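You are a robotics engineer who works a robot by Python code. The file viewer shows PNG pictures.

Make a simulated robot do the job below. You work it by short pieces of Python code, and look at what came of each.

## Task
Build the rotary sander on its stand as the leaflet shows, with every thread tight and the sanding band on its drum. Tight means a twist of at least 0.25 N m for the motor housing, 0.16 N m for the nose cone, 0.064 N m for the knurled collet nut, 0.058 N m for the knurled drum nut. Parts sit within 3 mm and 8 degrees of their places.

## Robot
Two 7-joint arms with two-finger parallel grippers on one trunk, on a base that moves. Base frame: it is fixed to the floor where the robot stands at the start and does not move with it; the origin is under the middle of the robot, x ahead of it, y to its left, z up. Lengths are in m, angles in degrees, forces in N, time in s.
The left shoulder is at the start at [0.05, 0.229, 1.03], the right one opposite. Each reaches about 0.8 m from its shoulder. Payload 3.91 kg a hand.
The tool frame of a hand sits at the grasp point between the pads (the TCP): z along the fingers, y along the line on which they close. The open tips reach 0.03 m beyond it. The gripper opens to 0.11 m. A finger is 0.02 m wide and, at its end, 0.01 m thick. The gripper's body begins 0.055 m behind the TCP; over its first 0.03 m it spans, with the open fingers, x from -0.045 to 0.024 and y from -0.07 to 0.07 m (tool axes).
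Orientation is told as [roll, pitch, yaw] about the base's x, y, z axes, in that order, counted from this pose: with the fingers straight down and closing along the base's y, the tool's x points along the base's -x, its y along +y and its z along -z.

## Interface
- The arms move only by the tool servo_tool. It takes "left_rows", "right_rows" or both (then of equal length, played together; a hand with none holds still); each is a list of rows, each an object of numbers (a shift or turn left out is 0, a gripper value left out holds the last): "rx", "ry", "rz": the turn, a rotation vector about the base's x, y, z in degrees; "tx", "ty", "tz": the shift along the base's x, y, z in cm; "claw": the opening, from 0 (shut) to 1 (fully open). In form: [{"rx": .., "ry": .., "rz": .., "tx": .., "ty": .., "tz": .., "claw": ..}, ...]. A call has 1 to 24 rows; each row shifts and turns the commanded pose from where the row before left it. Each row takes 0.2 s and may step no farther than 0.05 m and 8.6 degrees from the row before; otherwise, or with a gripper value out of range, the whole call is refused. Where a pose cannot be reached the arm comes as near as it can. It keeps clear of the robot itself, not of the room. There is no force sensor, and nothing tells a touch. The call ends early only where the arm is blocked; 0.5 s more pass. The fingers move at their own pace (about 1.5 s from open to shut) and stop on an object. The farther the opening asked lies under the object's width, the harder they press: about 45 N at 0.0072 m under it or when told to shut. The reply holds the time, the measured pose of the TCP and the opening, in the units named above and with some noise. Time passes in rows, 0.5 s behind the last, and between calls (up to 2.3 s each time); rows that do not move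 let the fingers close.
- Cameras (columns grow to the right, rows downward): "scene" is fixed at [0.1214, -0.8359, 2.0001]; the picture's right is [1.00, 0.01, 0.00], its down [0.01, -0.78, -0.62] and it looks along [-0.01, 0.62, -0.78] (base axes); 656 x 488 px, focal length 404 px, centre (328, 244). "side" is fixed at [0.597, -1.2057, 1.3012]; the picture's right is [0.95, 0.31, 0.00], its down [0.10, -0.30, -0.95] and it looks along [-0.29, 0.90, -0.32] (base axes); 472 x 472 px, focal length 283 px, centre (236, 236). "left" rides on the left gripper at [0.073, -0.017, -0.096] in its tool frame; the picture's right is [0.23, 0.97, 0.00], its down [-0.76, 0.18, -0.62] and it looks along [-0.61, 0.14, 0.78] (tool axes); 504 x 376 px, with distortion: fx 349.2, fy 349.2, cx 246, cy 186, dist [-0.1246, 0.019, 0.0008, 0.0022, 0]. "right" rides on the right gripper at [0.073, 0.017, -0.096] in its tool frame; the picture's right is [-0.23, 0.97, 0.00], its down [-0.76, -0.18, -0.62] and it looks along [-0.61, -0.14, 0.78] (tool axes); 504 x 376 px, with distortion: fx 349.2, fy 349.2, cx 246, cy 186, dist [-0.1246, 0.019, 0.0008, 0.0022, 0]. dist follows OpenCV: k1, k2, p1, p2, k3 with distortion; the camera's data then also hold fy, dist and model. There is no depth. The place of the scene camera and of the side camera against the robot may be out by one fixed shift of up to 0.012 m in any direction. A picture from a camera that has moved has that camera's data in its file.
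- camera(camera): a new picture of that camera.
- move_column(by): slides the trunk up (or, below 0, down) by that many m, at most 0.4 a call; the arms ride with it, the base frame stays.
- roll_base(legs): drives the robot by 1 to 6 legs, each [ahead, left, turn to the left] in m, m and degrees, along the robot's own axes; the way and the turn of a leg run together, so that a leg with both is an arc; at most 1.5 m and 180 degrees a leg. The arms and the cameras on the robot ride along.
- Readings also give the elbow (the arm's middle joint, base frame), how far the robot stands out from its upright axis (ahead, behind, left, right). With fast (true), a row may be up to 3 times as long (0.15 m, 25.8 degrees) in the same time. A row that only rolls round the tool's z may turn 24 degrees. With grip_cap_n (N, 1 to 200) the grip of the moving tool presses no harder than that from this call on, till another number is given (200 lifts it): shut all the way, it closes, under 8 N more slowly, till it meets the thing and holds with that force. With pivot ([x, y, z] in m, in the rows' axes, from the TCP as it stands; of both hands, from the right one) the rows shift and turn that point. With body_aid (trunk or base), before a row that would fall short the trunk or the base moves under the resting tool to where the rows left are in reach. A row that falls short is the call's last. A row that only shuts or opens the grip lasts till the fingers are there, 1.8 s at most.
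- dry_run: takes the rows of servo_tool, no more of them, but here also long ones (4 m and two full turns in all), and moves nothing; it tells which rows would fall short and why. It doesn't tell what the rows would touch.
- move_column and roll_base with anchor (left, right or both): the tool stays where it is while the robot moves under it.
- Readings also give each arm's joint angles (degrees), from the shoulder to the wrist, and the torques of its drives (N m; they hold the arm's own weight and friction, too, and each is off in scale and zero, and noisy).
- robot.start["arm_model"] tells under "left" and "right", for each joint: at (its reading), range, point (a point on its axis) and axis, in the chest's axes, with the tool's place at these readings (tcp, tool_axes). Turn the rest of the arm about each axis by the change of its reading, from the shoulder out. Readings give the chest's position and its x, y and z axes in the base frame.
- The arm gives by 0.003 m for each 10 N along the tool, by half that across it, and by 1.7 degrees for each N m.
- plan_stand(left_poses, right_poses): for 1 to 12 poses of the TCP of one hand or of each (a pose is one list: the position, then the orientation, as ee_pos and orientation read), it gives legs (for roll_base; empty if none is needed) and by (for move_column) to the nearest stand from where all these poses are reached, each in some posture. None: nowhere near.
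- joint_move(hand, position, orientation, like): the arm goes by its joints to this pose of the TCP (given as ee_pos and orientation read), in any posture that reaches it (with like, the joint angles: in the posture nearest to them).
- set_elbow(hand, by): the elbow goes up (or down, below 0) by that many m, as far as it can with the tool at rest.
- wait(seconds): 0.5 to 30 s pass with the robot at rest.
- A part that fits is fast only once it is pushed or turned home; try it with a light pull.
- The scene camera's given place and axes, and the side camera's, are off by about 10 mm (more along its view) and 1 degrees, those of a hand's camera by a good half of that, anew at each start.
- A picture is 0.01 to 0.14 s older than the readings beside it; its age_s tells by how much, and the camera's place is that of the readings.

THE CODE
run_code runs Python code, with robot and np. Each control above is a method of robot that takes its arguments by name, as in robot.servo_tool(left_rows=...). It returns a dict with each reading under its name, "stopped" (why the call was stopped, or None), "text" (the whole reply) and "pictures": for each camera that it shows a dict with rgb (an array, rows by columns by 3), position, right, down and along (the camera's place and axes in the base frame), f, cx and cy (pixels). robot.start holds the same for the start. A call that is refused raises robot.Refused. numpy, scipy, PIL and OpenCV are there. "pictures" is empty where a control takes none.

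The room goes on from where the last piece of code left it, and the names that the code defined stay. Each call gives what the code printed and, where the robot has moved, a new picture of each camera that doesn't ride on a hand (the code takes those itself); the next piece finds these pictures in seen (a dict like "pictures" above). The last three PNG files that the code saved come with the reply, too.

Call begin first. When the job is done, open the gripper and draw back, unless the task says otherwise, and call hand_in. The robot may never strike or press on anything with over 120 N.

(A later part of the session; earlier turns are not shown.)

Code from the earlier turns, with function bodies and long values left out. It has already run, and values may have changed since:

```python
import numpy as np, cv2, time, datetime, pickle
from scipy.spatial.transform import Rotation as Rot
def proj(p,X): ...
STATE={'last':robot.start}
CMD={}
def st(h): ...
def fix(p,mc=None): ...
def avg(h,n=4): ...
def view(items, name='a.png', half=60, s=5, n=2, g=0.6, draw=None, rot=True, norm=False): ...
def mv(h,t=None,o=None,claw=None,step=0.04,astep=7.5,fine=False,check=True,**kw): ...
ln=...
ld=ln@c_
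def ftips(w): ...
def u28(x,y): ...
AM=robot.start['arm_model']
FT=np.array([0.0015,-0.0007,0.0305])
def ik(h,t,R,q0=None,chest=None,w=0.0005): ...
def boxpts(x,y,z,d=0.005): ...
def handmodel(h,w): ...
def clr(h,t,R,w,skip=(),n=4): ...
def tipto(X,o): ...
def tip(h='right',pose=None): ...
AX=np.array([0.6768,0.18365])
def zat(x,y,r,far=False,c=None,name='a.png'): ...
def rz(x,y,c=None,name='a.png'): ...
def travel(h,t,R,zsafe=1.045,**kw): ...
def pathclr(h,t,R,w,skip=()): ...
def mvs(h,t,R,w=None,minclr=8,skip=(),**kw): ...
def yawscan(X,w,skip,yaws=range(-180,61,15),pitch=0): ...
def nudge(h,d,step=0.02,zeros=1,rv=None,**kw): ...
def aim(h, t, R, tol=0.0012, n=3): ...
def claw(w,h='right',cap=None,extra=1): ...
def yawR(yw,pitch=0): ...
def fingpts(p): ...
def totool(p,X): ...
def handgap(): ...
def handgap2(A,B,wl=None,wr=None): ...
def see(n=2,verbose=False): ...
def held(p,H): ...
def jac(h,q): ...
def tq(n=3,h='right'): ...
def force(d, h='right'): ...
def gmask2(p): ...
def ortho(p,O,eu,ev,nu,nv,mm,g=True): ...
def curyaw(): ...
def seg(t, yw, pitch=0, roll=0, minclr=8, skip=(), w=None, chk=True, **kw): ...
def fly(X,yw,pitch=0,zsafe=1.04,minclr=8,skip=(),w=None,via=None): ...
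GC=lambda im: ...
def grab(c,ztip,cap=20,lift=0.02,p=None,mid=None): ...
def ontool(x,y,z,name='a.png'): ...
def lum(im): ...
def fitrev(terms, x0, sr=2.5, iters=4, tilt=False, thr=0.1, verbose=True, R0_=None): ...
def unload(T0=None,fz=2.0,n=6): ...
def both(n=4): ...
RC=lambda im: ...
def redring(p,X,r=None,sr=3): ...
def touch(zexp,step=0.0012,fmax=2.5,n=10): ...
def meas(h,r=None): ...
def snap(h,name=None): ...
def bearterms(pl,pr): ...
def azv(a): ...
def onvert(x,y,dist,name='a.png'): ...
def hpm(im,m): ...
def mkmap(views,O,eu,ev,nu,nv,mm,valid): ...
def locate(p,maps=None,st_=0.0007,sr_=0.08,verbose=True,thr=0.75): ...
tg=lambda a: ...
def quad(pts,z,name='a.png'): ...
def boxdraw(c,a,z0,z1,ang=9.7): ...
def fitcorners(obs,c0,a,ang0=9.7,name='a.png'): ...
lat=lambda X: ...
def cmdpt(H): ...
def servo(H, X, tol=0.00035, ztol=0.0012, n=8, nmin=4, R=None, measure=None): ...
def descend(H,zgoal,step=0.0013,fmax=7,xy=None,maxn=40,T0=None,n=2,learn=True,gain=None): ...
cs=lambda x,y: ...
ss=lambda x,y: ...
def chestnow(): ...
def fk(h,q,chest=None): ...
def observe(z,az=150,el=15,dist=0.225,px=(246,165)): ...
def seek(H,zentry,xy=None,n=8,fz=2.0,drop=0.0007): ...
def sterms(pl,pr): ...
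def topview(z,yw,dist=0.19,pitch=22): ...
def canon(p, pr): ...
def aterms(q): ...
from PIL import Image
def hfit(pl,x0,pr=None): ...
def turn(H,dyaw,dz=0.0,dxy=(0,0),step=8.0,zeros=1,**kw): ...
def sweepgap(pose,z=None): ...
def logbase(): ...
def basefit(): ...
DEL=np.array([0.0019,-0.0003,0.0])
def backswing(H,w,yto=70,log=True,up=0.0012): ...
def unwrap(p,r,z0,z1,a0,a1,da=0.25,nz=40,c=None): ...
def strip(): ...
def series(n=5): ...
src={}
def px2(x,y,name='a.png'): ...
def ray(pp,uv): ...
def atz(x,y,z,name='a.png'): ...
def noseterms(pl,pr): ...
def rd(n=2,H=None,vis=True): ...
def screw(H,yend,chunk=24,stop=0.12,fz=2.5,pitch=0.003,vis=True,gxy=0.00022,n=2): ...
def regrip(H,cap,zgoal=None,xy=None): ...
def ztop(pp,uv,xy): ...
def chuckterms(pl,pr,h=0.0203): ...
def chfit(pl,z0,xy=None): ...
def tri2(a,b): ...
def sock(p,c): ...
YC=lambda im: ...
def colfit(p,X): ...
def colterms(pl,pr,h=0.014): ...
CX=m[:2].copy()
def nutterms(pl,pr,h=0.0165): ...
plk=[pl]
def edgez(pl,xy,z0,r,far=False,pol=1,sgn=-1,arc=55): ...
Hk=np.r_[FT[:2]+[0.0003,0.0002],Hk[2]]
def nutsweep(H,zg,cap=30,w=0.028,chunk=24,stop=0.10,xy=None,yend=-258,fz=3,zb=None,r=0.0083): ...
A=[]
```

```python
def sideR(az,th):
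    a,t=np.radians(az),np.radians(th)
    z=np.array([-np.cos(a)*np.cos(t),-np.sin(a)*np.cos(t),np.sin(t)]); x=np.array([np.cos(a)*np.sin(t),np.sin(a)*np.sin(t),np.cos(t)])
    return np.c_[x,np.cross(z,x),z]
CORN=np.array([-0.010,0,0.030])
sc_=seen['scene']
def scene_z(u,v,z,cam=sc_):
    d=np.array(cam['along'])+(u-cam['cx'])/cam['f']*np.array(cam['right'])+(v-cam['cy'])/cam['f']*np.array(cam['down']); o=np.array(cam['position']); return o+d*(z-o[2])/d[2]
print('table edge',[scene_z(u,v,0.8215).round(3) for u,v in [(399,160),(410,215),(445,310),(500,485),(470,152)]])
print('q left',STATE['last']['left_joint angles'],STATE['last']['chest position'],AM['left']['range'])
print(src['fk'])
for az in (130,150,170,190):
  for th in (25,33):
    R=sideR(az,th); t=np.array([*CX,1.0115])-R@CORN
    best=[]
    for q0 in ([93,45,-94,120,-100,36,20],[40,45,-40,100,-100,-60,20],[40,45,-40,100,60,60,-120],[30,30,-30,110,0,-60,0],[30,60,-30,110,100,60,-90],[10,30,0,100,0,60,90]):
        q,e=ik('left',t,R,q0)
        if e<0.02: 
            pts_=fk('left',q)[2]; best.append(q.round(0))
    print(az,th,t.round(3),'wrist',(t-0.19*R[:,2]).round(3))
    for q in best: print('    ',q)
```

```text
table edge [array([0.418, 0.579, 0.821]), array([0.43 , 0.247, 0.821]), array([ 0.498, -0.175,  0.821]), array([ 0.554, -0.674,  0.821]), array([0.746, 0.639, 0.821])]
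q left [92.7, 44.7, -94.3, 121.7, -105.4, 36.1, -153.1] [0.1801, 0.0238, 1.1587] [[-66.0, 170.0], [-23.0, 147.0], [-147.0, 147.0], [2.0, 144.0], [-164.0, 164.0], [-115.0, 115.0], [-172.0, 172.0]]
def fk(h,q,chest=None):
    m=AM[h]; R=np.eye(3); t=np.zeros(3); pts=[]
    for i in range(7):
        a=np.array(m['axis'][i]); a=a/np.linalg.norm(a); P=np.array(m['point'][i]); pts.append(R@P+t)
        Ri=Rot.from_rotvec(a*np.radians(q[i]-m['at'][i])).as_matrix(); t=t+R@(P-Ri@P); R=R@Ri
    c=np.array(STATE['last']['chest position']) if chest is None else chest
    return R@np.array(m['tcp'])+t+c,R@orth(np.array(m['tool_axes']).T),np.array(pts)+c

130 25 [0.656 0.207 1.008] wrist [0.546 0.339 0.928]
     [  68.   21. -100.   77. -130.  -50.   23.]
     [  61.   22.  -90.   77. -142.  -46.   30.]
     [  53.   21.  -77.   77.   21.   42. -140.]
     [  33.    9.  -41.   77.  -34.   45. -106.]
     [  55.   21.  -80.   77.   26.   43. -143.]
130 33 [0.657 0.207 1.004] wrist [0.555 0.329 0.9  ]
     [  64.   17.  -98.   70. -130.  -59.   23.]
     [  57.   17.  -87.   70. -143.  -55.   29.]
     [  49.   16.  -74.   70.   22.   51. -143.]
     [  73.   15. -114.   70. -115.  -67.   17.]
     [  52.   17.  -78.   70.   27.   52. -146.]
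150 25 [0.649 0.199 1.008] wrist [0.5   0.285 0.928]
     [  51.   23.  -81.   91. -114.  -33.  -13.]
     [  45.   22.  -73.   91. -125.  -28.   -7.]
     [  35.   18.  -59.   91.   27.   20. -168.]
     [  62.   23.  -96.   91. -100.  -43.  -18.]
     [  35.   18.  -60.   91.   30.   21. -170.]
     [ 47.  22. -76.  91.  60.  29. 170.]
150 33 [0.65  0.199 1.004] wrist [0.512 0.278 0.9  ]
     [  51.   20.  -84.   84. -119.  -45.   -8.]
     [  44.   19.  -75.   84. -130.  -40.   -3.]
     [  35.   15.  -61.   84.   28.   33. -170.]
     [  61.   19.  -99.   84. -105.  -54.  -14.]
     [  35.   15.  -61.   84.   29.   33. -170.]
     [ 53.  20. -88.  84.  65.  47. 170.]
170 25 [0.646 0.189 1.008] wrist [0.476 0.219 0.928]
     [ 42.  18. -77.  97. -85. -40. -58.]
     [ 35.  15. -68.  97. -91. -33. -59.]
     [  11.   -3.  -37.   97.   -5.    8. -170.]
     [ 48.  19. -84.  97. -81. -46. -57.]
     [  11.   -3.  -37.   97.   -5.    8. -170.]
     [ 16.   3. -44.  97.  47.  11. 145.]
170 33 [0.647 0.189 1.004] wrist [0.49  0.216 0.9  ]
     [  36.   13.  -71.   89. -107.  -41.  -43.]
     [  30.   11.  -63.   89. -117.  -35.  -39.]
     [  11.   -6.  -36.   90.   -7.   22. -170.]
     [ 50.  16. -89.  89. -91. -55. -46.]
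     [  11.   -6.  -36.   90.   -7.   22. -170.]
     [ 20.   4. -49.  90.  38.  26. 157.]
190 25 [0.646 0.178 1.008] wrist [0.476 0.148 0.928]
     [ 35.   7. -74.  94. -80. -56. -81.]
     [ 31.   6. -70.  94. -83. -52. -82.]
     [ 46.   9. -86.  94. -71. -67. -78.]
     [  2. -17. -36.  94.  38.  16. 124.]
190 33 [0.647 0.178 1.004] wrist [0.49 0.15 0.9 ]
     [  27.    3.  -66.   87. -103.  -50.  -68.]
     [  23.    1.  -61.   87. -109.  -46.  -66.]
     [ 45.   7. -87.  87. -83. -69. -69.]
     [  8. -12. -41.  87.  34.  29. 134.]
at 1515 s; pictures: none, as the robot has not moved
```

```python
nudge('right',[0,0,0.0014]); claw(0.028)
nudge('right',[0,0,0.003]); turn(Hk-DEL,-110-curyaw())
from scipy.spatial import cKDTree
def hpts(h,t,R,w):
    return np.vstack(list(handmodel(h,w).values()))@R.T+t
def roomL(t,R,w=0.03,q=None):
    P=hpts('left',t,R,w); Q=hpts('right',*meas('right'),0.03)
    g=cKDTree(Q).query(P)[0].min()
    rr=np.hypot(P[:,0]-AX[0],P[:,1]-AX[1]); s=np.hypot(np.maximum(rr-0.026,0),np.maximum(P[:,2]-1.035,0)).min()
    return dict(right=round(g*1000),stand=round(s*1000),table=round((P[:,2].min()-0.8215)*1000),leaf=round((P@ln-ld).min()*1000),xmin=P[:,0].min().round(2),ymax=P[:,1].max().round(2))
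tl,Rl=meas('left'); qc=np.array(STATE['last']['left_joint angles'],float)
Rf=sideR(150,33); tf=np.array([*CX,1.0115])-Rf@CORN; back=np.r_[np.cos(np.radians(150)),np.sin(np.radians(150)),0]
t1_=tl+back*0.04+[0,0,0.0]; 
R2=sideR(150,-38); t2_=t1_.copy()
R3=sideR(150,0); t3_=tf+back*0.10+[0,0,0.02]
t4_=tf+back*0.07+[0,0,0.01]
keys=[(tl,Rl),(t1_,Rl),(t1_,Rl@Rot.from_euler('z',85,degrees=True).as_matrix()),(t2_,R2),(t3_,R3),(t4_,Rf)]
from scipy.spatial.transform import Slerp
q=qc
for (a,Ra),(b,Rb) in zip(keys[:-1],keys[1:]):
    sl=Slerp([0,1],Rot.from_matrix([Ra,Rb]))
    for s in (0.33,0.66,1.0):
        t_=a+(b-a)*s; R_=sl(s).as_matrix(); q,e=ik('left',t_,R_,q); print(t_.round(3),q.round(0),round(e,2),roomL(t_,R_),fk('left',q)[2][3].round(2))
```

```text
[0.541 0.255 1.036] [  93.   47.  -94.  124. -105.   36. -154.] 0.0 {'right': 93, 'stand': 98, 'table': 181, 'leaf': 250, 'xmin': np.float64(0.35), 'ymax': np.float64(0.4)} [0.2  0.55 1.17]
[0.529 0.262 1.036] [  93.   50.  -95.  126. -104.   36. -155.] 0.0 {'right': 106, 'stand': 111, 'table': 181, 'leaf': 260, 'xmin': np.float64(0.34), 'ymax': np.float64(0.41)} [0.18 0.55 1.17]
[0.518 0.268 1.036] [  93.   53.  -95.  128. -103.   35. -157.] 0.0 {'right': 120, 'stand': 125, 'table': 181, 'leaf': 269, 'xmin': np.float64(0.33), 'ymax': np.float64(0.41)} [0.17 0.55 1.17]
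[0.518 0.268 1.036] [ 126.   43. -132.  128. -105.   11. -170.] 0.0 {'right': 112, 'stand': 118, 'table': 174, 'leaf': 268, 'xmin': np.float64(0.33), 'ymax': np.float64(0.42)} [0.18 0.52 1.29]
[0.518 0.268 1.036] [ 133.   37. -141.  128. -130.    4. -170.] 0.0 {'right': 105, 'stand': 114, 'table': 174, 'leaf': 269, 'xmin': np.float64(0.34), 'ymax': np.float64(0.42)} [0.19 0.5  1.32]
[0.518 0.268 1.036] [ 134.   35. -143.  128. -157.    3. -170.] 0.0 {'right': 106, 'stand': 115, 'table': 174, 'leaf': 274, 'xmin': np.float64(0.33), 'ymax': np.float64(0.43)} [0.19 0.49 1.33]
[0.518 0.268 1.036] [ 146.   18. -145.  130. -162.    9. -170.] 5.46 {'right': 104, 'stand': 113, 'table': 174, 'leaf': 272, 'xmin': np.float64(0.33), 'ymax': np.float64(0.42)} [0.22 0.41 1.4 ]
[0.518 0.268 1.036] [ 161.   -8. -145.  135. -162.   21. -170.] 10.62 {'right': 111, 'stand': 117, 'table': 178, 'leaf': 268, 'xmin': np.float64(0.33), 'ymax': np.float64(0.4)} [0.24 0.26 1.44]
[0.518 0.268 1.036] [ 168.  -21. -140.  142. -162.   39. -170.] 15.43 {'right': 115, 'stand': 123, 'table': 189, 'leaf': 269, 'xmin': np.float64(0.32), 'ymax': np.float64(0.4)} [0.23 0.18 1.43]
[0.533 0.262 1.032] [ 164.  -21. -140.  142. -162.   50. -170.] 15.12 {'right': 100, 'stand': 106, 'table': 189, 'leaf': 254, 'xmin': np.float64(0.32), 'ymax': np.float64(0.4)} [0.25 0.19 1.43]
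[0.548 0.255 1.028] [ 156.  -21. -142.  141. -162.   65. -170.] 15.17 {'right': 83, 'stand': 90, 'table': 175, 'leaf': 239, 'xmin': np.float64(0.33), 'ymax': np.float64(0.4)} [0.28 0.21 1.41]
[0.564 0.249 1.024] [ 147.  -21. -144.  137. -162.   78. -170.] 15.54 {'right': 68, 'stand': 75, 'table': 154, 'leaf': 225, 'xmin': np.float64(0.35), 'ymax': np.float64(0.39)} [0.31 0.23 1.39]
[0.572 0.244 1.02 ] [ 140.  -21. -145.  134. -162.   89. -170.] 15.99 {'right': 61, 'stand': 64, 'table': 121, 'leaf': 219, 'xmin': np.float64(0.35), 'ymax': np.float64(0.39)} [0.34 0.24 1.37]
[0.581 0.239 1.017] [ 133.  -21. -145.  130. -162.   99. -170.] 16.61 {'right': 52, 'stand': 54, 'table': 78, 'leaf': 213, 'xmin': np.float64(0.37), 'ymax': np.float64(0.38)} [0.36 0.25 1.34]
[0.59  0.234 1.014] [ 127.  -21. -145.  124. -162.  108. -170.] 17.39 {'right': 43, 'stand': 46, 'table': 37, 'leaf': 201, 'xmin': np.float64(0.39), 'ymax': np.float64(0.37)} [0.38 0.26 1.32]
at 1518 s; pictures: scene, side
```

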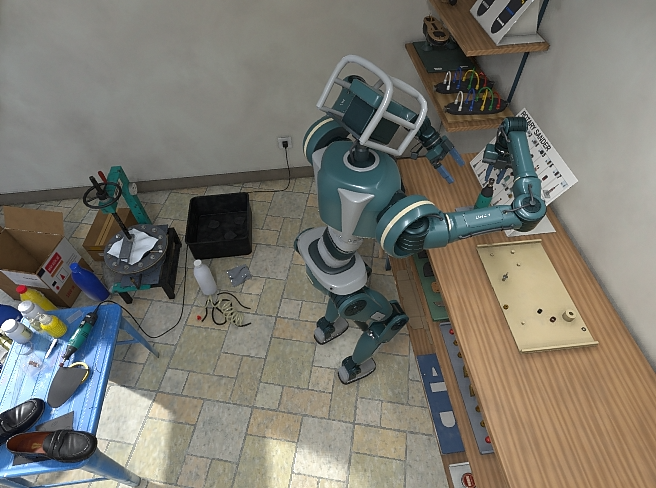

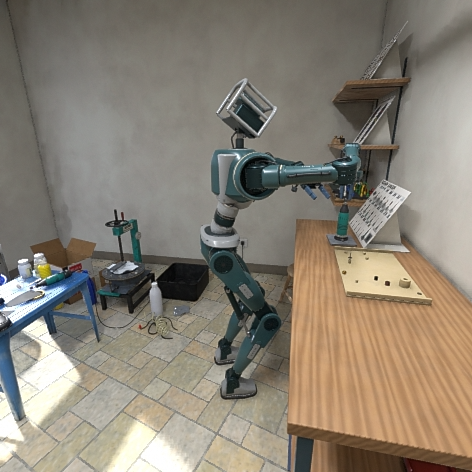

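```python
keys=[(tl,Rl),(t1_,Rl),(t1_,Rl@Rot.from_euler('z',-95,degrees=True).as_matrix()),(t2_,R2),(t3_,R3),(t4_,Rf)]
q=qc
for (a,Ra),(b,Rb) in zip(keys[:-1],keys[1:]):
    sl=Slerp([0,1],Rot.from_matrix([Ra,Rb]))
    for s in (0.2,0.4,0.6,0.8,1.0):
        t_=a+(b-a)*s; R_=sl(s).as_matrix(); q,e=ik('left',t_,R_,q); print(t_.round(3),q.round(0),round(e,2),list(roomL(t_,R_).values())[:4],fk('left',q)[2][3].round(2))
```

```text
[0.545 0.252 1.036] [  93.   46.  -94.  123. -105.   36. -154.] 0.0 [88, 93, 181, 247] [0.2  0.54 1.17]
[0.538 0.256 1.036] [  93.   48.  -95.  124. -105.   36. -154.] 0.0 [96, 101, 181, 252] [0.19 0.55 1.17]
[0.531 0.26  1.036] [  93.   49.  -95.  125. -104.   36. -155.] 0.0 [104, 109, 181, 258] [0.18 0.55 1.17]
[0.524 0.264 1.036] [  93.   51.  -95.  126. -103.   36. -156.] 0.0 [112, 117, 181, 263] [0.18 0.55 1.17]
[0.518 0.268 1.036] [  93.   53.  -95.  128. -103.   35. -157.] 0.0 [120, 125, 181, 269] [0.17 0.55 1.17]
[0.518 0.268 1.036] [  91.   53.  -93.  128. -103.   36. -138.] 0.0 [117, 123, 179, 269] [0.17 0.55 1.16]
[0.518 0.268 1.036] [  90.   53.  -91.  128. -103.   37. -120.] 0.0 [110, 118, 175, 270] [0.17 0.55 1.16]
[0.518 0.268 1.036] [  88.   53.  -89.  128. -103.   38. -101.] 0.0 [106, 114, 174, 273] [0.17 0.55 1.15]
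[0.518 0.268 1.036] [  86.   53.  -87.  128. -103.   39.  -82.] 0.0 [103, 113, 175, 277] [0.17 0.55 1.15]
[0.518 0.268 1.036] [  85.   53.  -86.  128. -104.   40.  -64.] 0.0 [105, 114, 175, 276] [0.17 0.55 1.14]
[0.518 0.268 1.036] [  83.   53.  -84.  128. -106.   41.  -46.] 0.0 [103, 113, 175, 272] [0.17 0.55 1.14]
[0.518 0.268 1.036] [  81.   53.  -82.  129. -108.   43.  -29.] 0.0 [103, 113, 177, 270] [0.17 0.55 1.13]
[0.518 0.268 1.036] [  79.   52.  -80.  129. -110.   45.  -11.] 0.0 [106, 115, 180, 268] [0.17 0.55 1.12]
[0.518 0.268 1.036] [  77.   52.  -78.  130. -112.   47.    6.] 0.0 [111, 119, 184, 268] [0.17 0.55 1.12]
[0.518 0.268 1.036] [  76.   51.  -75.  130. -113.   49.   23.] 0.0 [115, 123, 189, 269] [0.17 0.55 1.11]
[0.527 0.265 1.034] [  70.   52.  -75.  130. -120.   41.   24.] 0.0 [106, 112, 189, 260] [0.16 0.55 1.09]
[0.536 0.261 1.031] [  64.   52.  -73.  129. -129.   33.   26.] 0.0 [96, 102, 190, 250] [0.16 0.54 1.07]
[0.545 0.257 1.029] [  56.   50.  -69.  127. -138.   26.   28.] 0.0 [86, 93, 179, 242] [0.15 0.53 1.05]
[0.554 0.253 1.026] [  47.   47.  -64.  125. -145.   19.   28.] 0.0 [77, 84, 166, 233] [0.15 0.52 1.01]
[0.564 0.249 1.024] [  40.   44.  -60.  121. -151.   11.   26.] 0.0 [68, 75, 154, 225] [0.15 0.5  0.98]
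[0.569 0.246 1.022] [  34.   40.  -57.  118. -154.    4.   24.] 0.0 [64, 68, 139, 221] [0.14 0.48 0.96]
[0.574 0.243 1.02 ] [  30.   36.  -55.  114. -156.   -4.   22.] 0.0 [60, 62, 111, 218] [0.14 0.47 0.94]
[0.579 0.24  1.018] [  28.   33.  -54.  109. -157.  -12.   20.] 0.0 [54, 56, 85, 214] [0.15 0.45 0.93]
[0.584 0.237 1.016] [  26.   29.  -53.  104. -158.  -21.   18.] 0.0 [48, 51, 60, 211] [0.16 0.43 0.91]
[0.59  0.234 1.014] [  26.   25.  -53.   99. -159.  -30.   17.] 0.0 [43, 46, 37, 201] [0.17 0.41 0.9 ]
at 1518 s; pictures: none, as the robot has not moved
```

```python
for t_,R_ in keys[1:5]:
    mv('left',t_,R_); st('left'); print(STATE['last']['left_elbow'])
claw(0.032,h='left')
pl=avg('left',3)
Image.fromarray(np.clip(pl['rgb'],0,255).astype(np.uint8)).resize((1008,752),Image.LANCZOS).save('a.png')
```

```text
left t 1519.3 pos [0.5178 0.2678 1.0355] ori [-8.9, -52.1, -23.8] w 0.1101 err mm [ 0.2 -0.7 -0.9] deg [-0.  -0.1  0.3] q [92.9, 52.6, -94.5, 127.6, -103.4, 35.7, -156.2]
[0.167, 0.5513, 1.1641]
left t 1522.5 pos [0.5174 0.2705 1.0366] ori [-51.5, 9.5, 62.2] w 0.1101 err mm [-0.2  2.   0.2] deg [0.1 0.4 0.2] q [85.8, 52.8, -85.6, 127.4, -102.2, 41.0, -64.2]
[0.1651, 0.5512, 1.1406]
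left t 1525.2 pos [0.5162 0.2682 1.038 ] ori [0.5, 51.9, 150.5] w 0.1101 err mm [-1.4 -0.3  1.6] deg [-0.2  0.2  0.1] q [76.6, 51.3, -75.6, 129.9, -111.7, 49.0, 22.9]
[0.1694, 0.5492, 1.1132]
left t 1527.0 pos [0.5626 0.2514 1.0242] ori [-4.4, 89.7, 145.1] w 0.1101 err mm [-1.   2.7  0.7] deg [ 0.2  0.2 -0.5] q [41.7, 44.3, -60.0, 121.9, -147.6, 11.9, 25.5]
[0.1487, 0.5051, 0.9802]
at 1529 s; pictures: scene, side, a.png
```

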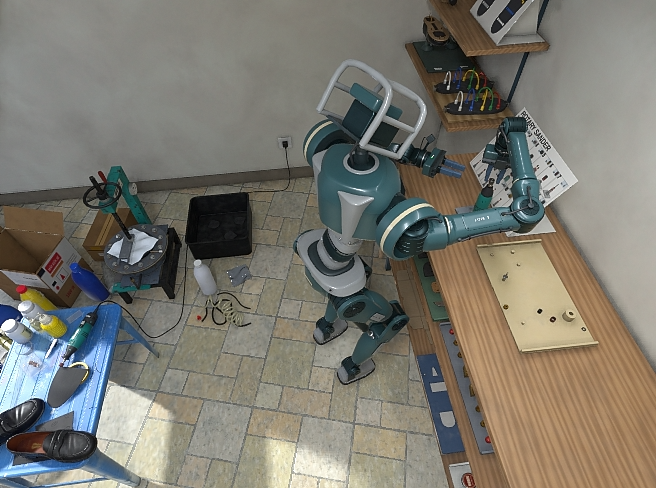

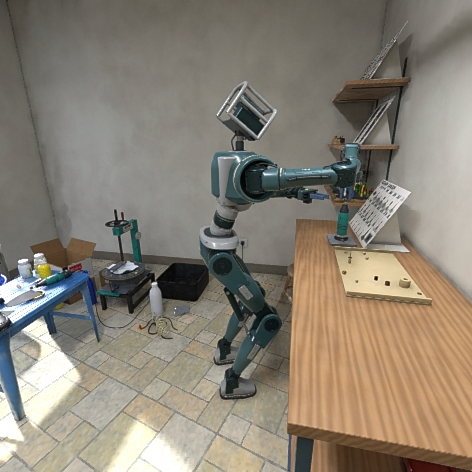

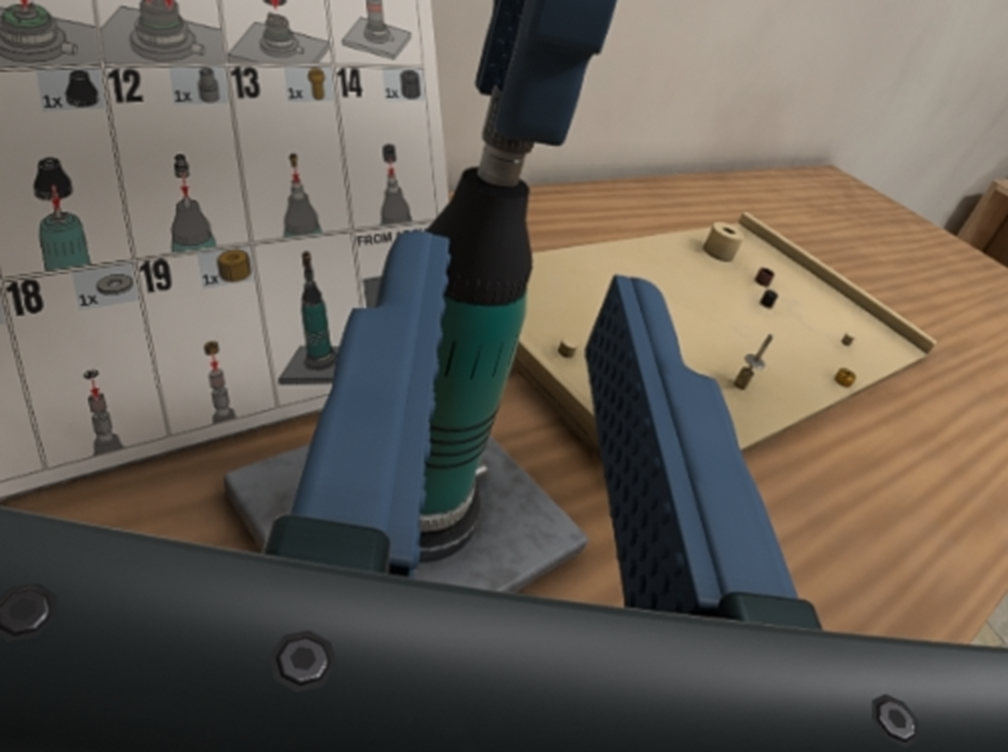

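```python
r=robot.set_elbow(hand='left',by=0.07); STATE['last']=r; print(r['stopped'],r['left_elbow']); st('left')
sl=Slerp([0,1],Rot.from_matrix([R3,Rf]))
for s in (0.33,0.66,1.0):
    mv('left',t3_+(t4_-t3_)*s,sl(s).as_matrix()); st('left'); print(STATE['last']['left_elbow'],roomL(*meas('left')))
    if STATE['last']['left_elbow'][2]<0.93: break
pl,pr=both(3)
im=np.hstack([np.clip(q['rgb'],0,255).astype(np.uint8) for q in (pl,pr)])
Image.fromarray(im).resize((1764,658),Image.LANCZOS).save('a.png')
```

```text
None [0.1495, 0.5152, 0.9962]
left t 1529.4 pos [0.5628 0.2515 1.0244] ori [81.3, 89.6, -128.9] w 0.0317 err mm [-0.8  2.8  0.9] deg [-0.3  0.3 -0.2] q [45.7, 45.8, -65.1, 121.8, -163.4, 10.1, 43.4]
left t 1530.6 pos [0.5714 0.2458 1.0211] ori [179.4, 79.2, -31.1] w 0.0317 err mm [-0.8  2.   0.9] deg [-0.1  0.1 -0.5] q [32.9, 38.6, -55.5, 116.3, -165.0, -0.6, 34.4]
[0.1457, 0.476, 0.9437] {'right': 63, 'stand': 66, 'table': 122, 'leaf': 220, 'xmin': np.float64(0.35), 'ymax': np.float64(0.39)}
left t 1531.5 pos [0.5794 0.2387 1.0187] ori [-179.5, 68.5, -30.0] w 0.0317 err mm [-1.3 -0.1  1.8] deg [ 0.3  0.2 -0.5] q [27.9, 32.2, -53.2, 109.6, -157.6, -13.3, 20.3]
[0.1531, 0.4471, 0.9163] {'right': 53, 'stand': 55, 'table': 80, 'leaf': 215, 'xmin': np.float64(0.37), 'ymax': np.float64(0.38)}
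 loc [0, 144] corr mm [-0.06 -1.54  0.13] deg [-0.03  0.01 -0.09] med px 0.09
 loc [46, 3] corr mm [-0.37 -0.9  -0.07] deg [-0.03  0.01  0.02] med px 0.18
at 1532 s; pictures: scene, side, a.png
```

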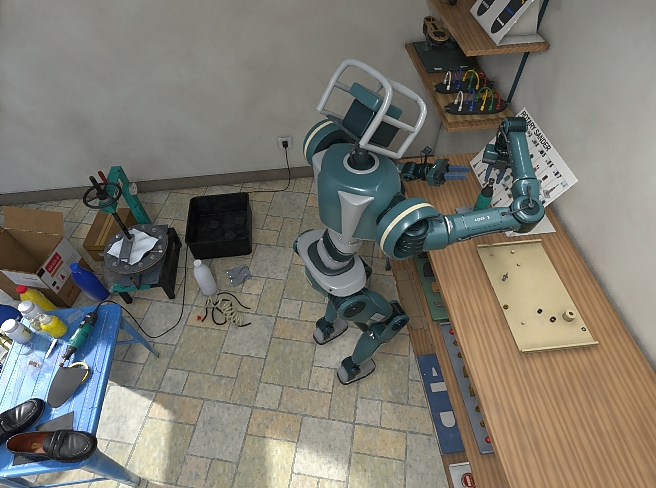

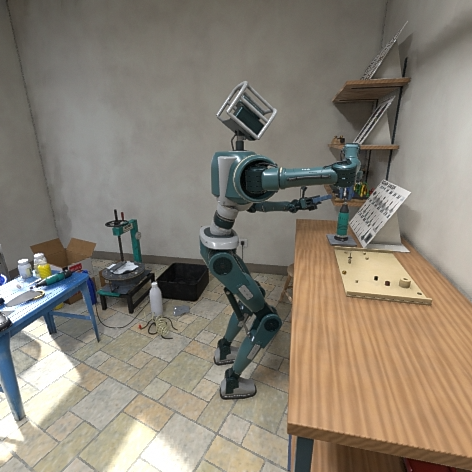

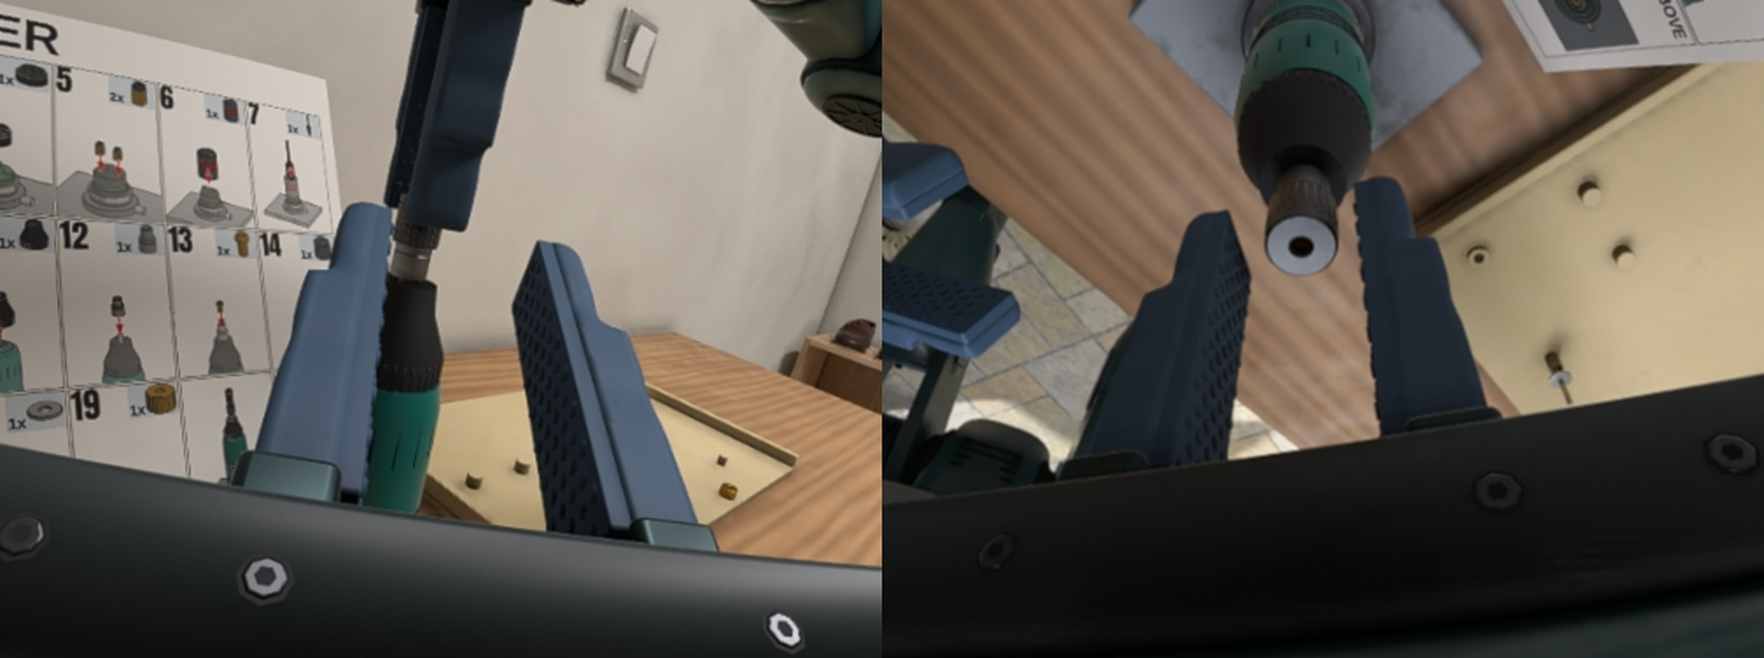

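```python
r=robot.set_elbow(hand='left',by=0.07); STATE['last']=r; print(r['stopped'],r['left_elbow']); st('left')
mv('left',t4_,Rf); st('left'); print(STATE['last']['left_elbow'],roomL(*meas('left')))
if STATE['last']['left_elbow'][2]<0.97:
    r=robot.set_elbow(hand='left',by=0.04); STATE['last']=r; print(r['stopped'],r['left_elbow']); st('left')
mv('left',tf+back*0.03+[0,0,0.002],Rf,step=0.02); st('left'); print(STATE['last']['left_elbow'],roomL(*meas('left')))
pl,pr=both(4)
im=np.hstack([np.clip(q['rgb'],0,255).astype(np.uint8) for q in (pl,pr)])
Image.fromarray(im).resize((1764,658),Image.LANCZOS).save('b.png')
def padpts(w,F=np.array([0,0,0.030])):
    return np.array([[F[0]+sx*0.01,F[1]+sy*w/2,F[2]] for sy in (-1,1) for sx in (-1,1)])
Pp=padpts(pl['w'])@pl['tcp'][1].T+pl['tcp'][0]
view([(pl,Pp.mean(0)),(pr,Pp.mean(0))],half=80,s=4,draw=[Pp],rot=False)
```

```text
None [0.1782, 0.4979, 0.9816]
left t 1532.9 pos [0.5799 0.239  1.0187] ori [-179.4, 68.5, -29.9] w 0.0317 err mm [-0.8  0.2  1.8] deg [ 0.3  0.1 -0.5] q [47.2, 39.5, -77.4, 109.6, -110.5, -26.6, -16.6]
left t 1534.0 pos [0.5869 0.234  1.0152] ori [-179.7, 57.0, -30.3] w 0.0317 err mm [-2.7  0.3  1.7] deg [ 0.1 -0.1 -0.6] q [46.9, 33.1, -80.8, 100.1, -120.0, -42.0, -9.5]
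[0.2032, 0.4751, 0.9685] {'right': 45, 'stand': 48, 'table': 39, 'leaf': 204, 'xmin': np.float64(0.39), 'ymax': np.float64(0.37)}
None [0.23, 0.4981, 1.0104]
left t 1534.9 pos [0.5869 0.2338 1.0155] ori [-179.9, 57.1, -30.3] w 0.0317 err mm [-2.7  0.1  2. ] deg [ 0.1  0.1 -0.4] q [58.9, 33.5, -96.0, 100.2, -107.5, -51.3, -15.4]
left t 1536.0 pos [0.6208 0.2126 1.0056] ori [-179.9, 56.9, -30.2] w 0.0317 err mm [-3.4 -1.1  0.1] deg [-0.  -0.1 -0.3] q [58.6, 26.0, -95.2, 92.1, -107.7, -50.9, -14.3]
[0.2615, 0.4675, 0.9973] {'right': 13, 'stand': 9, 'table': 29, 'leaf': 172, 'xmin': np.float64(0.42), 'ymax': np.float64(0.35)}
 loc [0, 97] corr mm [-1.26 -0.53 -0.02] deg [ 0.   -0.03 -0.06] med px 0.08
 loc [46, 3] corr mm [-0.45 -0.89 -0.04] deg [-0.04  0.02  0.03] med px 0.2
at 1536 s; pictures: scene, side, b.png, a.png
```

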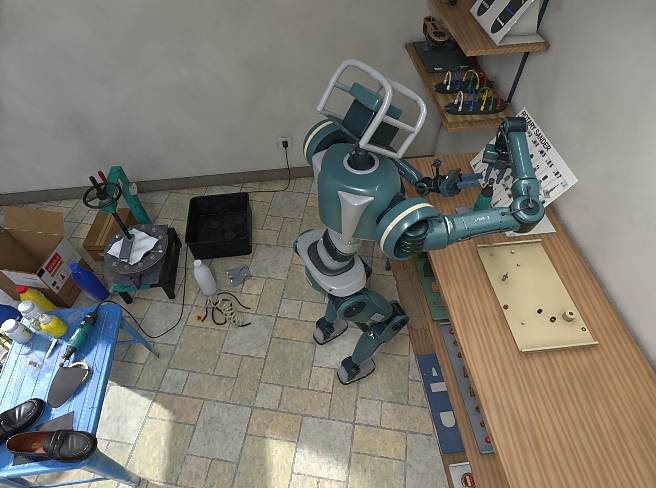

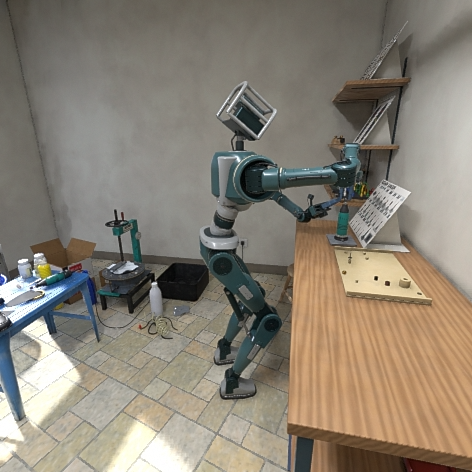

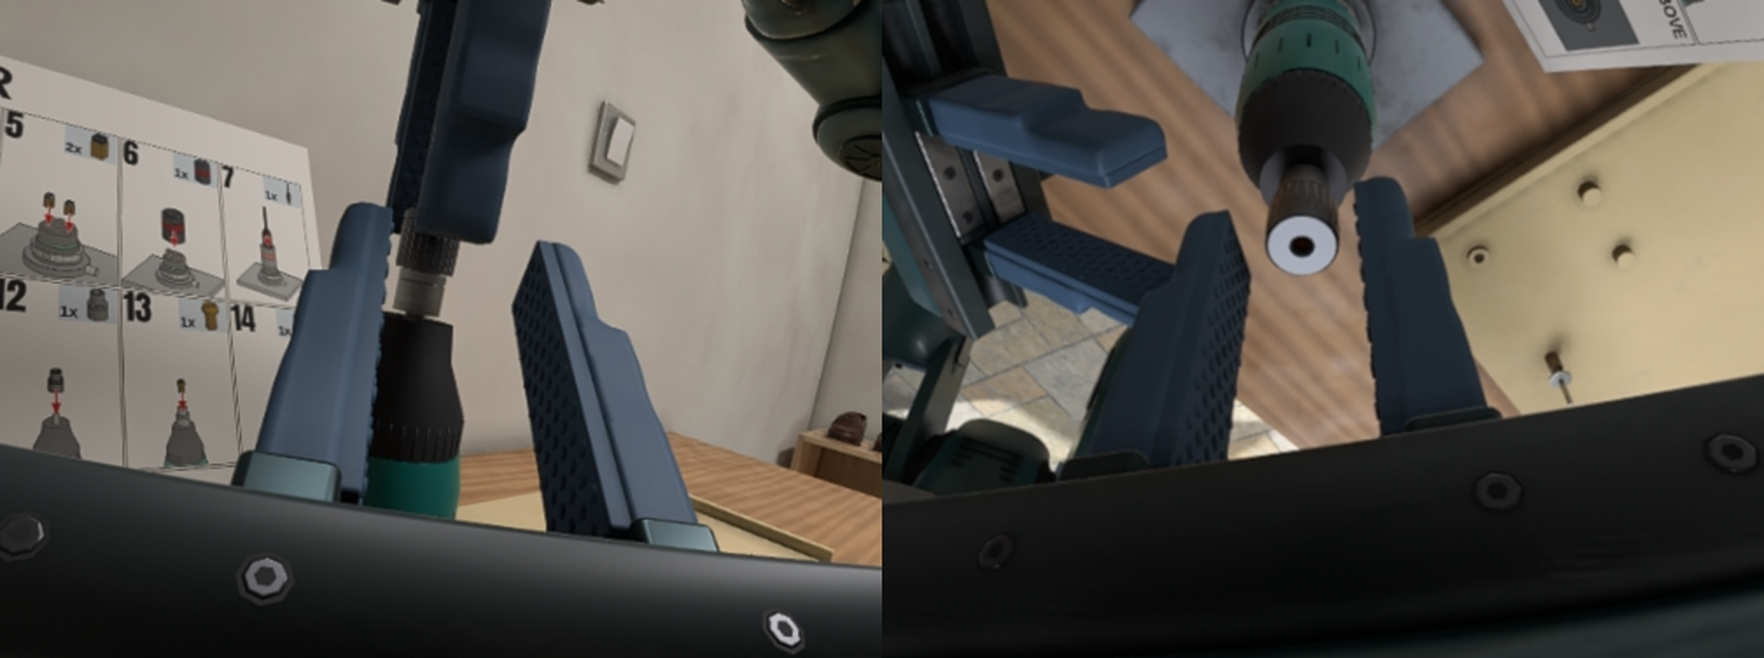

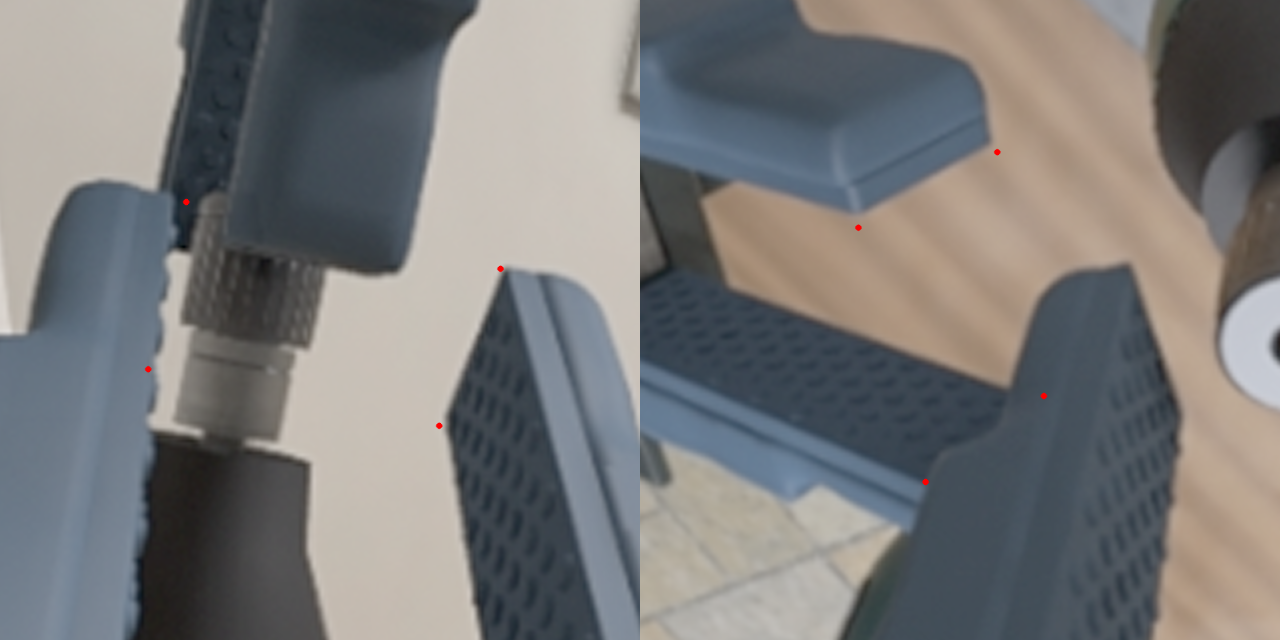

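```python
from scipy.optimize import least_squares
obsC=[((506,267),(1,1)),((447,420),(-1,1)),((172,192),(1,-1)),((857,213),(1,-1)),((991,143),(-1,-1))]
O=[(px2(*u),s) for u,s in obsC]; tL,RL=pl['tcp']
def f(y): return np.concatenate([proj(fix(pp),tL+RL@np.array([y[0]+s[0]*y[4],y[1]+s[1]*(pl['w']/2+y[3]),y[2]]))[0]-uv for (pp,uv),s in O])
s=least_squares(f,[0,0,0.03,0.001,0.01],x_scale=0.001); print(s.x*1000,s.fun.round(2)); FL=s.x.copy()
Hk2=Hk+np.array([0,0,0.0025])   # nut bottom 12 mm under the tips' mark
print(Hk-FT)
regrip(Hk2,200,zgoal=1.0175,xy=CX)
pl,pr=both(3); print('nut bottom',edgez(pl,CX,1.0175,0.0083),tip(pose=pr['tcp']))
T0=tq(4); STATE['T0']=T0
for i in range(4):
    nudge('right',[0,0,0.0013]); F=force(tq(2)-T0); pl,pr=both(2); zb=edgez(pl,CX,held(pr,Hk2)[2]+0.0003,0.0083); print(F.round(1),held(pr,Hk2),zb)
    if zb>1.0208 or F[2]>4: break
view([(pl,np.array([*CX,1.015]))],half=60,s=6,rot=False)
```

```text
[ 0.4817 -0.4158 30.4195  1.1086  9.6972] [ 0.18 -0.23 -0.06 -0.39 -0.31  0.67 -0.29  0.47  0.26 -0.27]
[0.0003 0.0002 0.0094]
 regrip err [ 0.27 -0.17  1.37]
 regrip err [-0.33 -0.44  0.66]
 loc [0, 102] corr mm [-1.34 -0.79 -0.07] deg [ 0.01 -0.02 -0.06] med px 0.11
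 loc [47, 3] corr mm [-0.83 -1.   -0.2 ] deg [-0.04  0.02 -0.04] med px 0.17
nut bottom 1.0177442406456698 [0.6771 0.1835 1.0298]
 loc [0, 100] corr mm [-1.36 -0.79 -0.14] deg [ 0.   -0.02 -0.06] med px 0.08
 loc [47, 3] corr mm [-0.91 -1.04 -0.28] deg [-0.04  0.03 -0.01] med px 0.18
[0.3 0.1 3. ] [0.6774 0.1837 1.018 ] 1.0180439964044343
 loc [0, 97] corr mm [-1.32 -0.74 -0.08] deg [ 0.01 -0.03 -0.07] med px 0.1
 loc [46, 3] corr mm [ 0.11 -2.02 -0.06] deg [-0.09 -0.01  0.03] med px 0.19
[ 0.  -0.1  3.6] [0.6777 0.1838 1.0196] 1.019521907746408
 loc [0, 98] corr mm [-1.22 -0.76 -0.12] deg [ 0.   -0.03 -0.06] med px 0.1
 loc [46, 3] corr mm [-0.77 -1.02 -0.09] deg [-0.05  0.03 -0.01] med px 0.19
[ 0.2 -0.2  3.6] [0.6778 0.1837 1.0214] 1.0212508209813456
at 1543 s; pictures: scene, side, a.png
```

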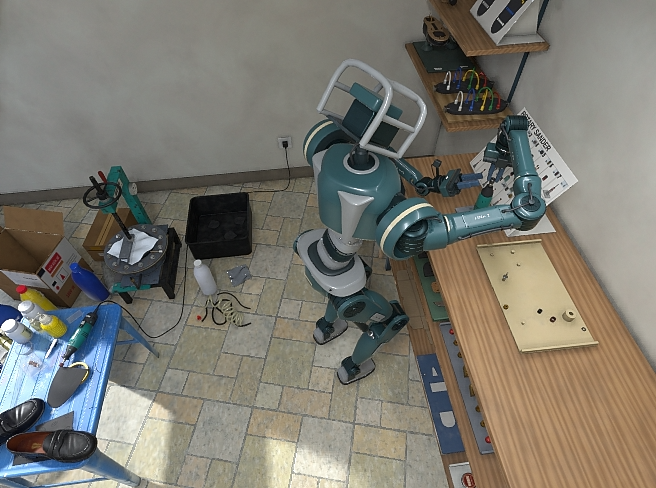

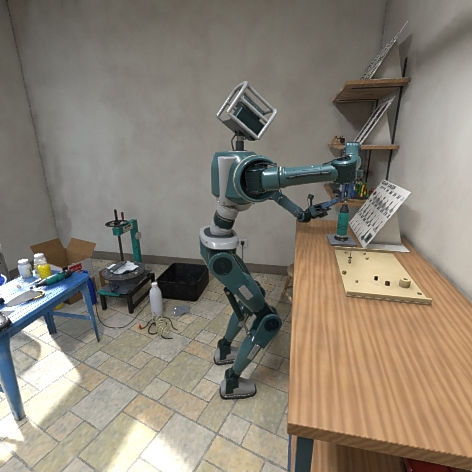

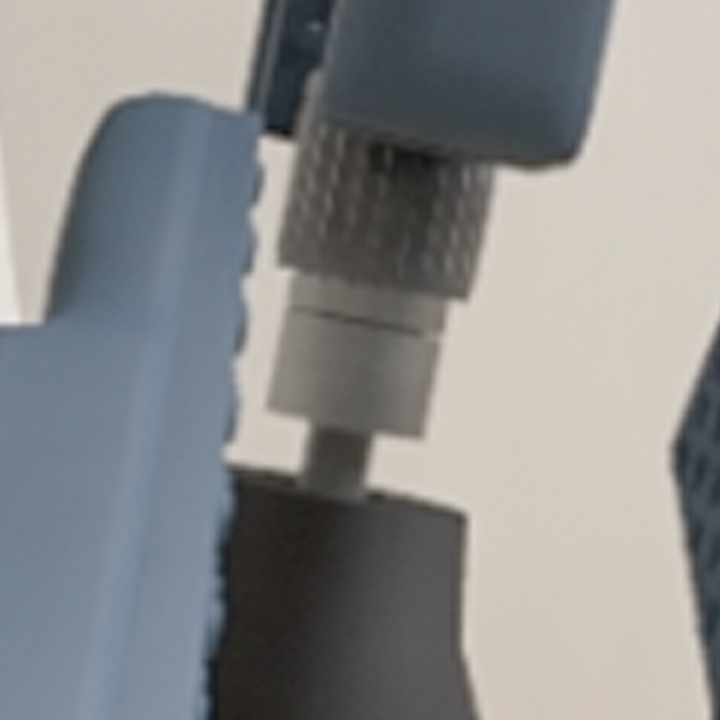

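```python
CL=np.array([FL[0]-0.010,FL[1],0.0312])
UD=-back; LD=np.array([-UD[1],UD[0],0])
def ulz(v): return np.array([v@UD,v@LD,v[2]])
def lservo(X,n=6,tol=0.0005,Pt=None):
    Pt=CL if Pt is None else Pt; S=[]
    for i in range(n):
        p=avg('left',2); locate(p,verbose=False); cur=held(p,Pt); e=X-cur; cm=CMD['left'][0]+CMD['left'][1]@Pt
        print('  left err ulz',(ulz(e)*1000).round(2))
        if np.linalg.norm(e)<tol*1.3 or i==n-1: break
        if np.linalg.norm(e)>0.004: S=[]; d=e
        else: S.append(cur-cm); d=X-np.mean(S,0)-cm; d=0.5*(d+e)
        nudge('left',d,step=0.008)
    return p
sp=held(pr,Hk2); 
ms=fitrev([(pl,'s',(0.001,0.007),0.0085,1,1),(pl,'s',(0.001,0.007),0.0085,-1,1),(pl,'c',0,0.0083,(0,60),1),(pr,'c',0.0165,0.0021,(0,180),1)],sp,sr=2)[:3]
goal=np.r_[ms[:2],1.0114]+UD*0.0005
lservo(goal-UD*0.006,n=2)
lservo(goal,n=6)
pl,pr=both(3)
def lpad(p): return np.array([[FL[0]+sx*FL[4],FL[1]+sy*(p['w']/2+FL[3]),FL[2]] for sy in (-1,1) for sx in (-1,1)])@p['tcp'][1].T+p['tcp'][0]
print(ulz(held(pl,CL)-goal)*1000, roomL(*meas('left')))
view([(pl,goal),(pr,goal)],half=80,s=4,draw=[lpad(pl),np.array([goal+LD*s for s in np.linspace(-0.018,0.018,13)])],rot=False)
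```

```text
fit [0.6772 0.1834 1.0215] tilt [0. 0.] [(12, 0.02), (12, 0.01), None, (40, -0.28)]
  left err ulz [26.33  2.78 -2.12]
  left err ulz [-0.79 -0.3  -0.87]
  left err ulz [ 5.21 -0.31 -0.88]
  left err ulz [ 0.09 -0.    0.86]
  left err ulz [-0.28 -0.08 -0.3 ]
 loc [0, 82] corr mm [-0.46 -1.35 -0.32] deg [-0.03  0.   -0.13] med px 0.08
 loc [42, 3] corr mm [-0.75 -1.02 -0.14] deg [-0.05  0.02 -0.01] med px 0.18
[0.2844 0.0717 0.2972] {'right': 5, 'stand': 0, 'table': 28, 'leaf': 147, 'xmin': np.float64(0.45), 'ymax': np.float64(0.34)}
at 1545 s; pictures: scene, side, a.png
```

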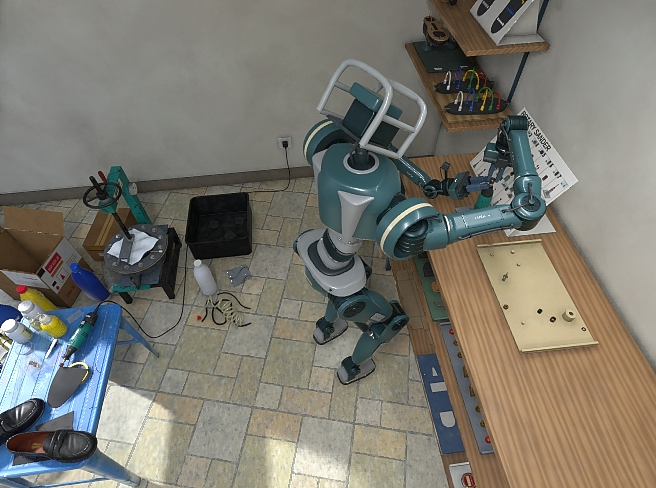

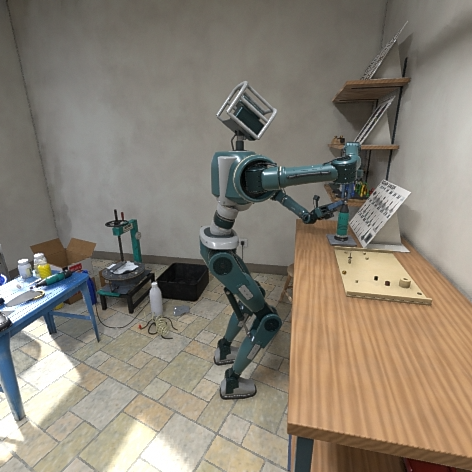

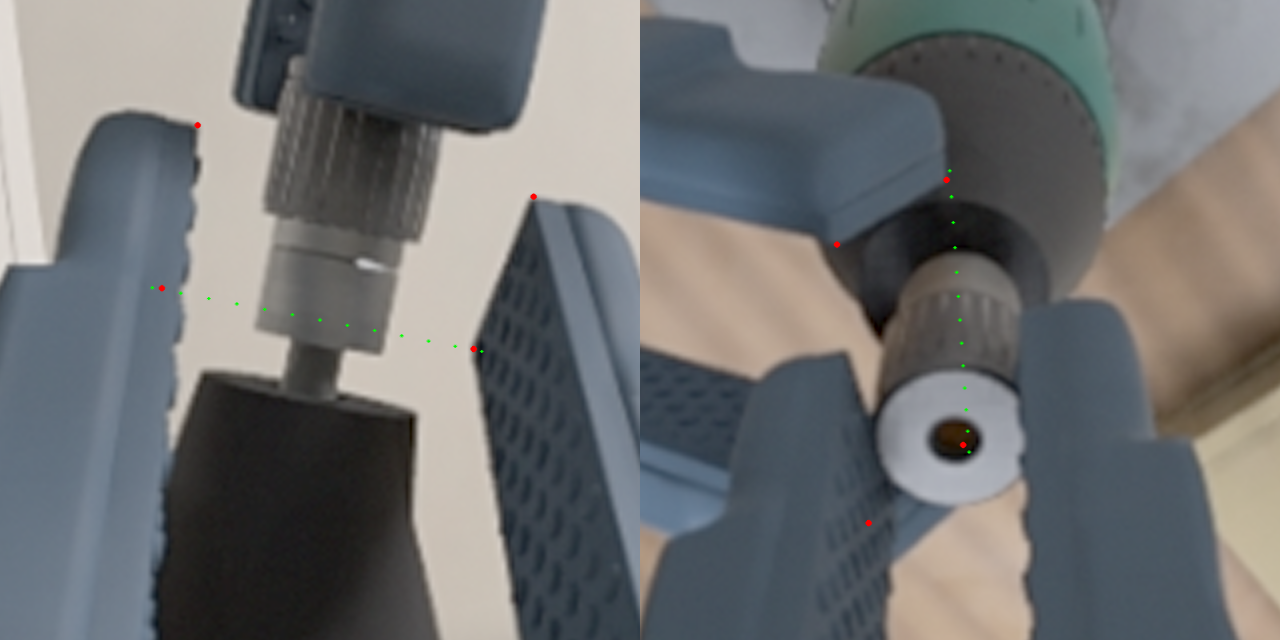

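```python
Tb=tq(4); TLb=tq(4,'left')
print(claw(0.021,h='left',cap=10,extra=1))
print(claw(0.0,h='left',cap=10,extra=3))
print('right F',force(tq(3)-Tb).round(1),'left dT',(tq(3,'left')-TLb).round(2))
pl,pr=both(3)
print(ulz(held(pl,CL)-goal)*1000)
view([(pl,goal),(pr,goal)],half=60,s=5,rot=False)
```

```text
0.0228
0.0127
right F [-0.4 -0.9  0.2] left dT [ 0.12  0.62  0.39 -0.6   0.22 -0.   -0.01]
 loc [0, 93] corr mm [-0.45 -1.28 -0.38] deg [-0.04 -0.   -0.13] med px 0.08
 loc [47, 3] corr mm [-0.74 -1.03 -0.11] deg [-0.06  0.03 -0.  ] med px 0.18
[ 0.8115 -0.1516  0.1792]
at 1553 s; pictures: scene, side, a.png
```

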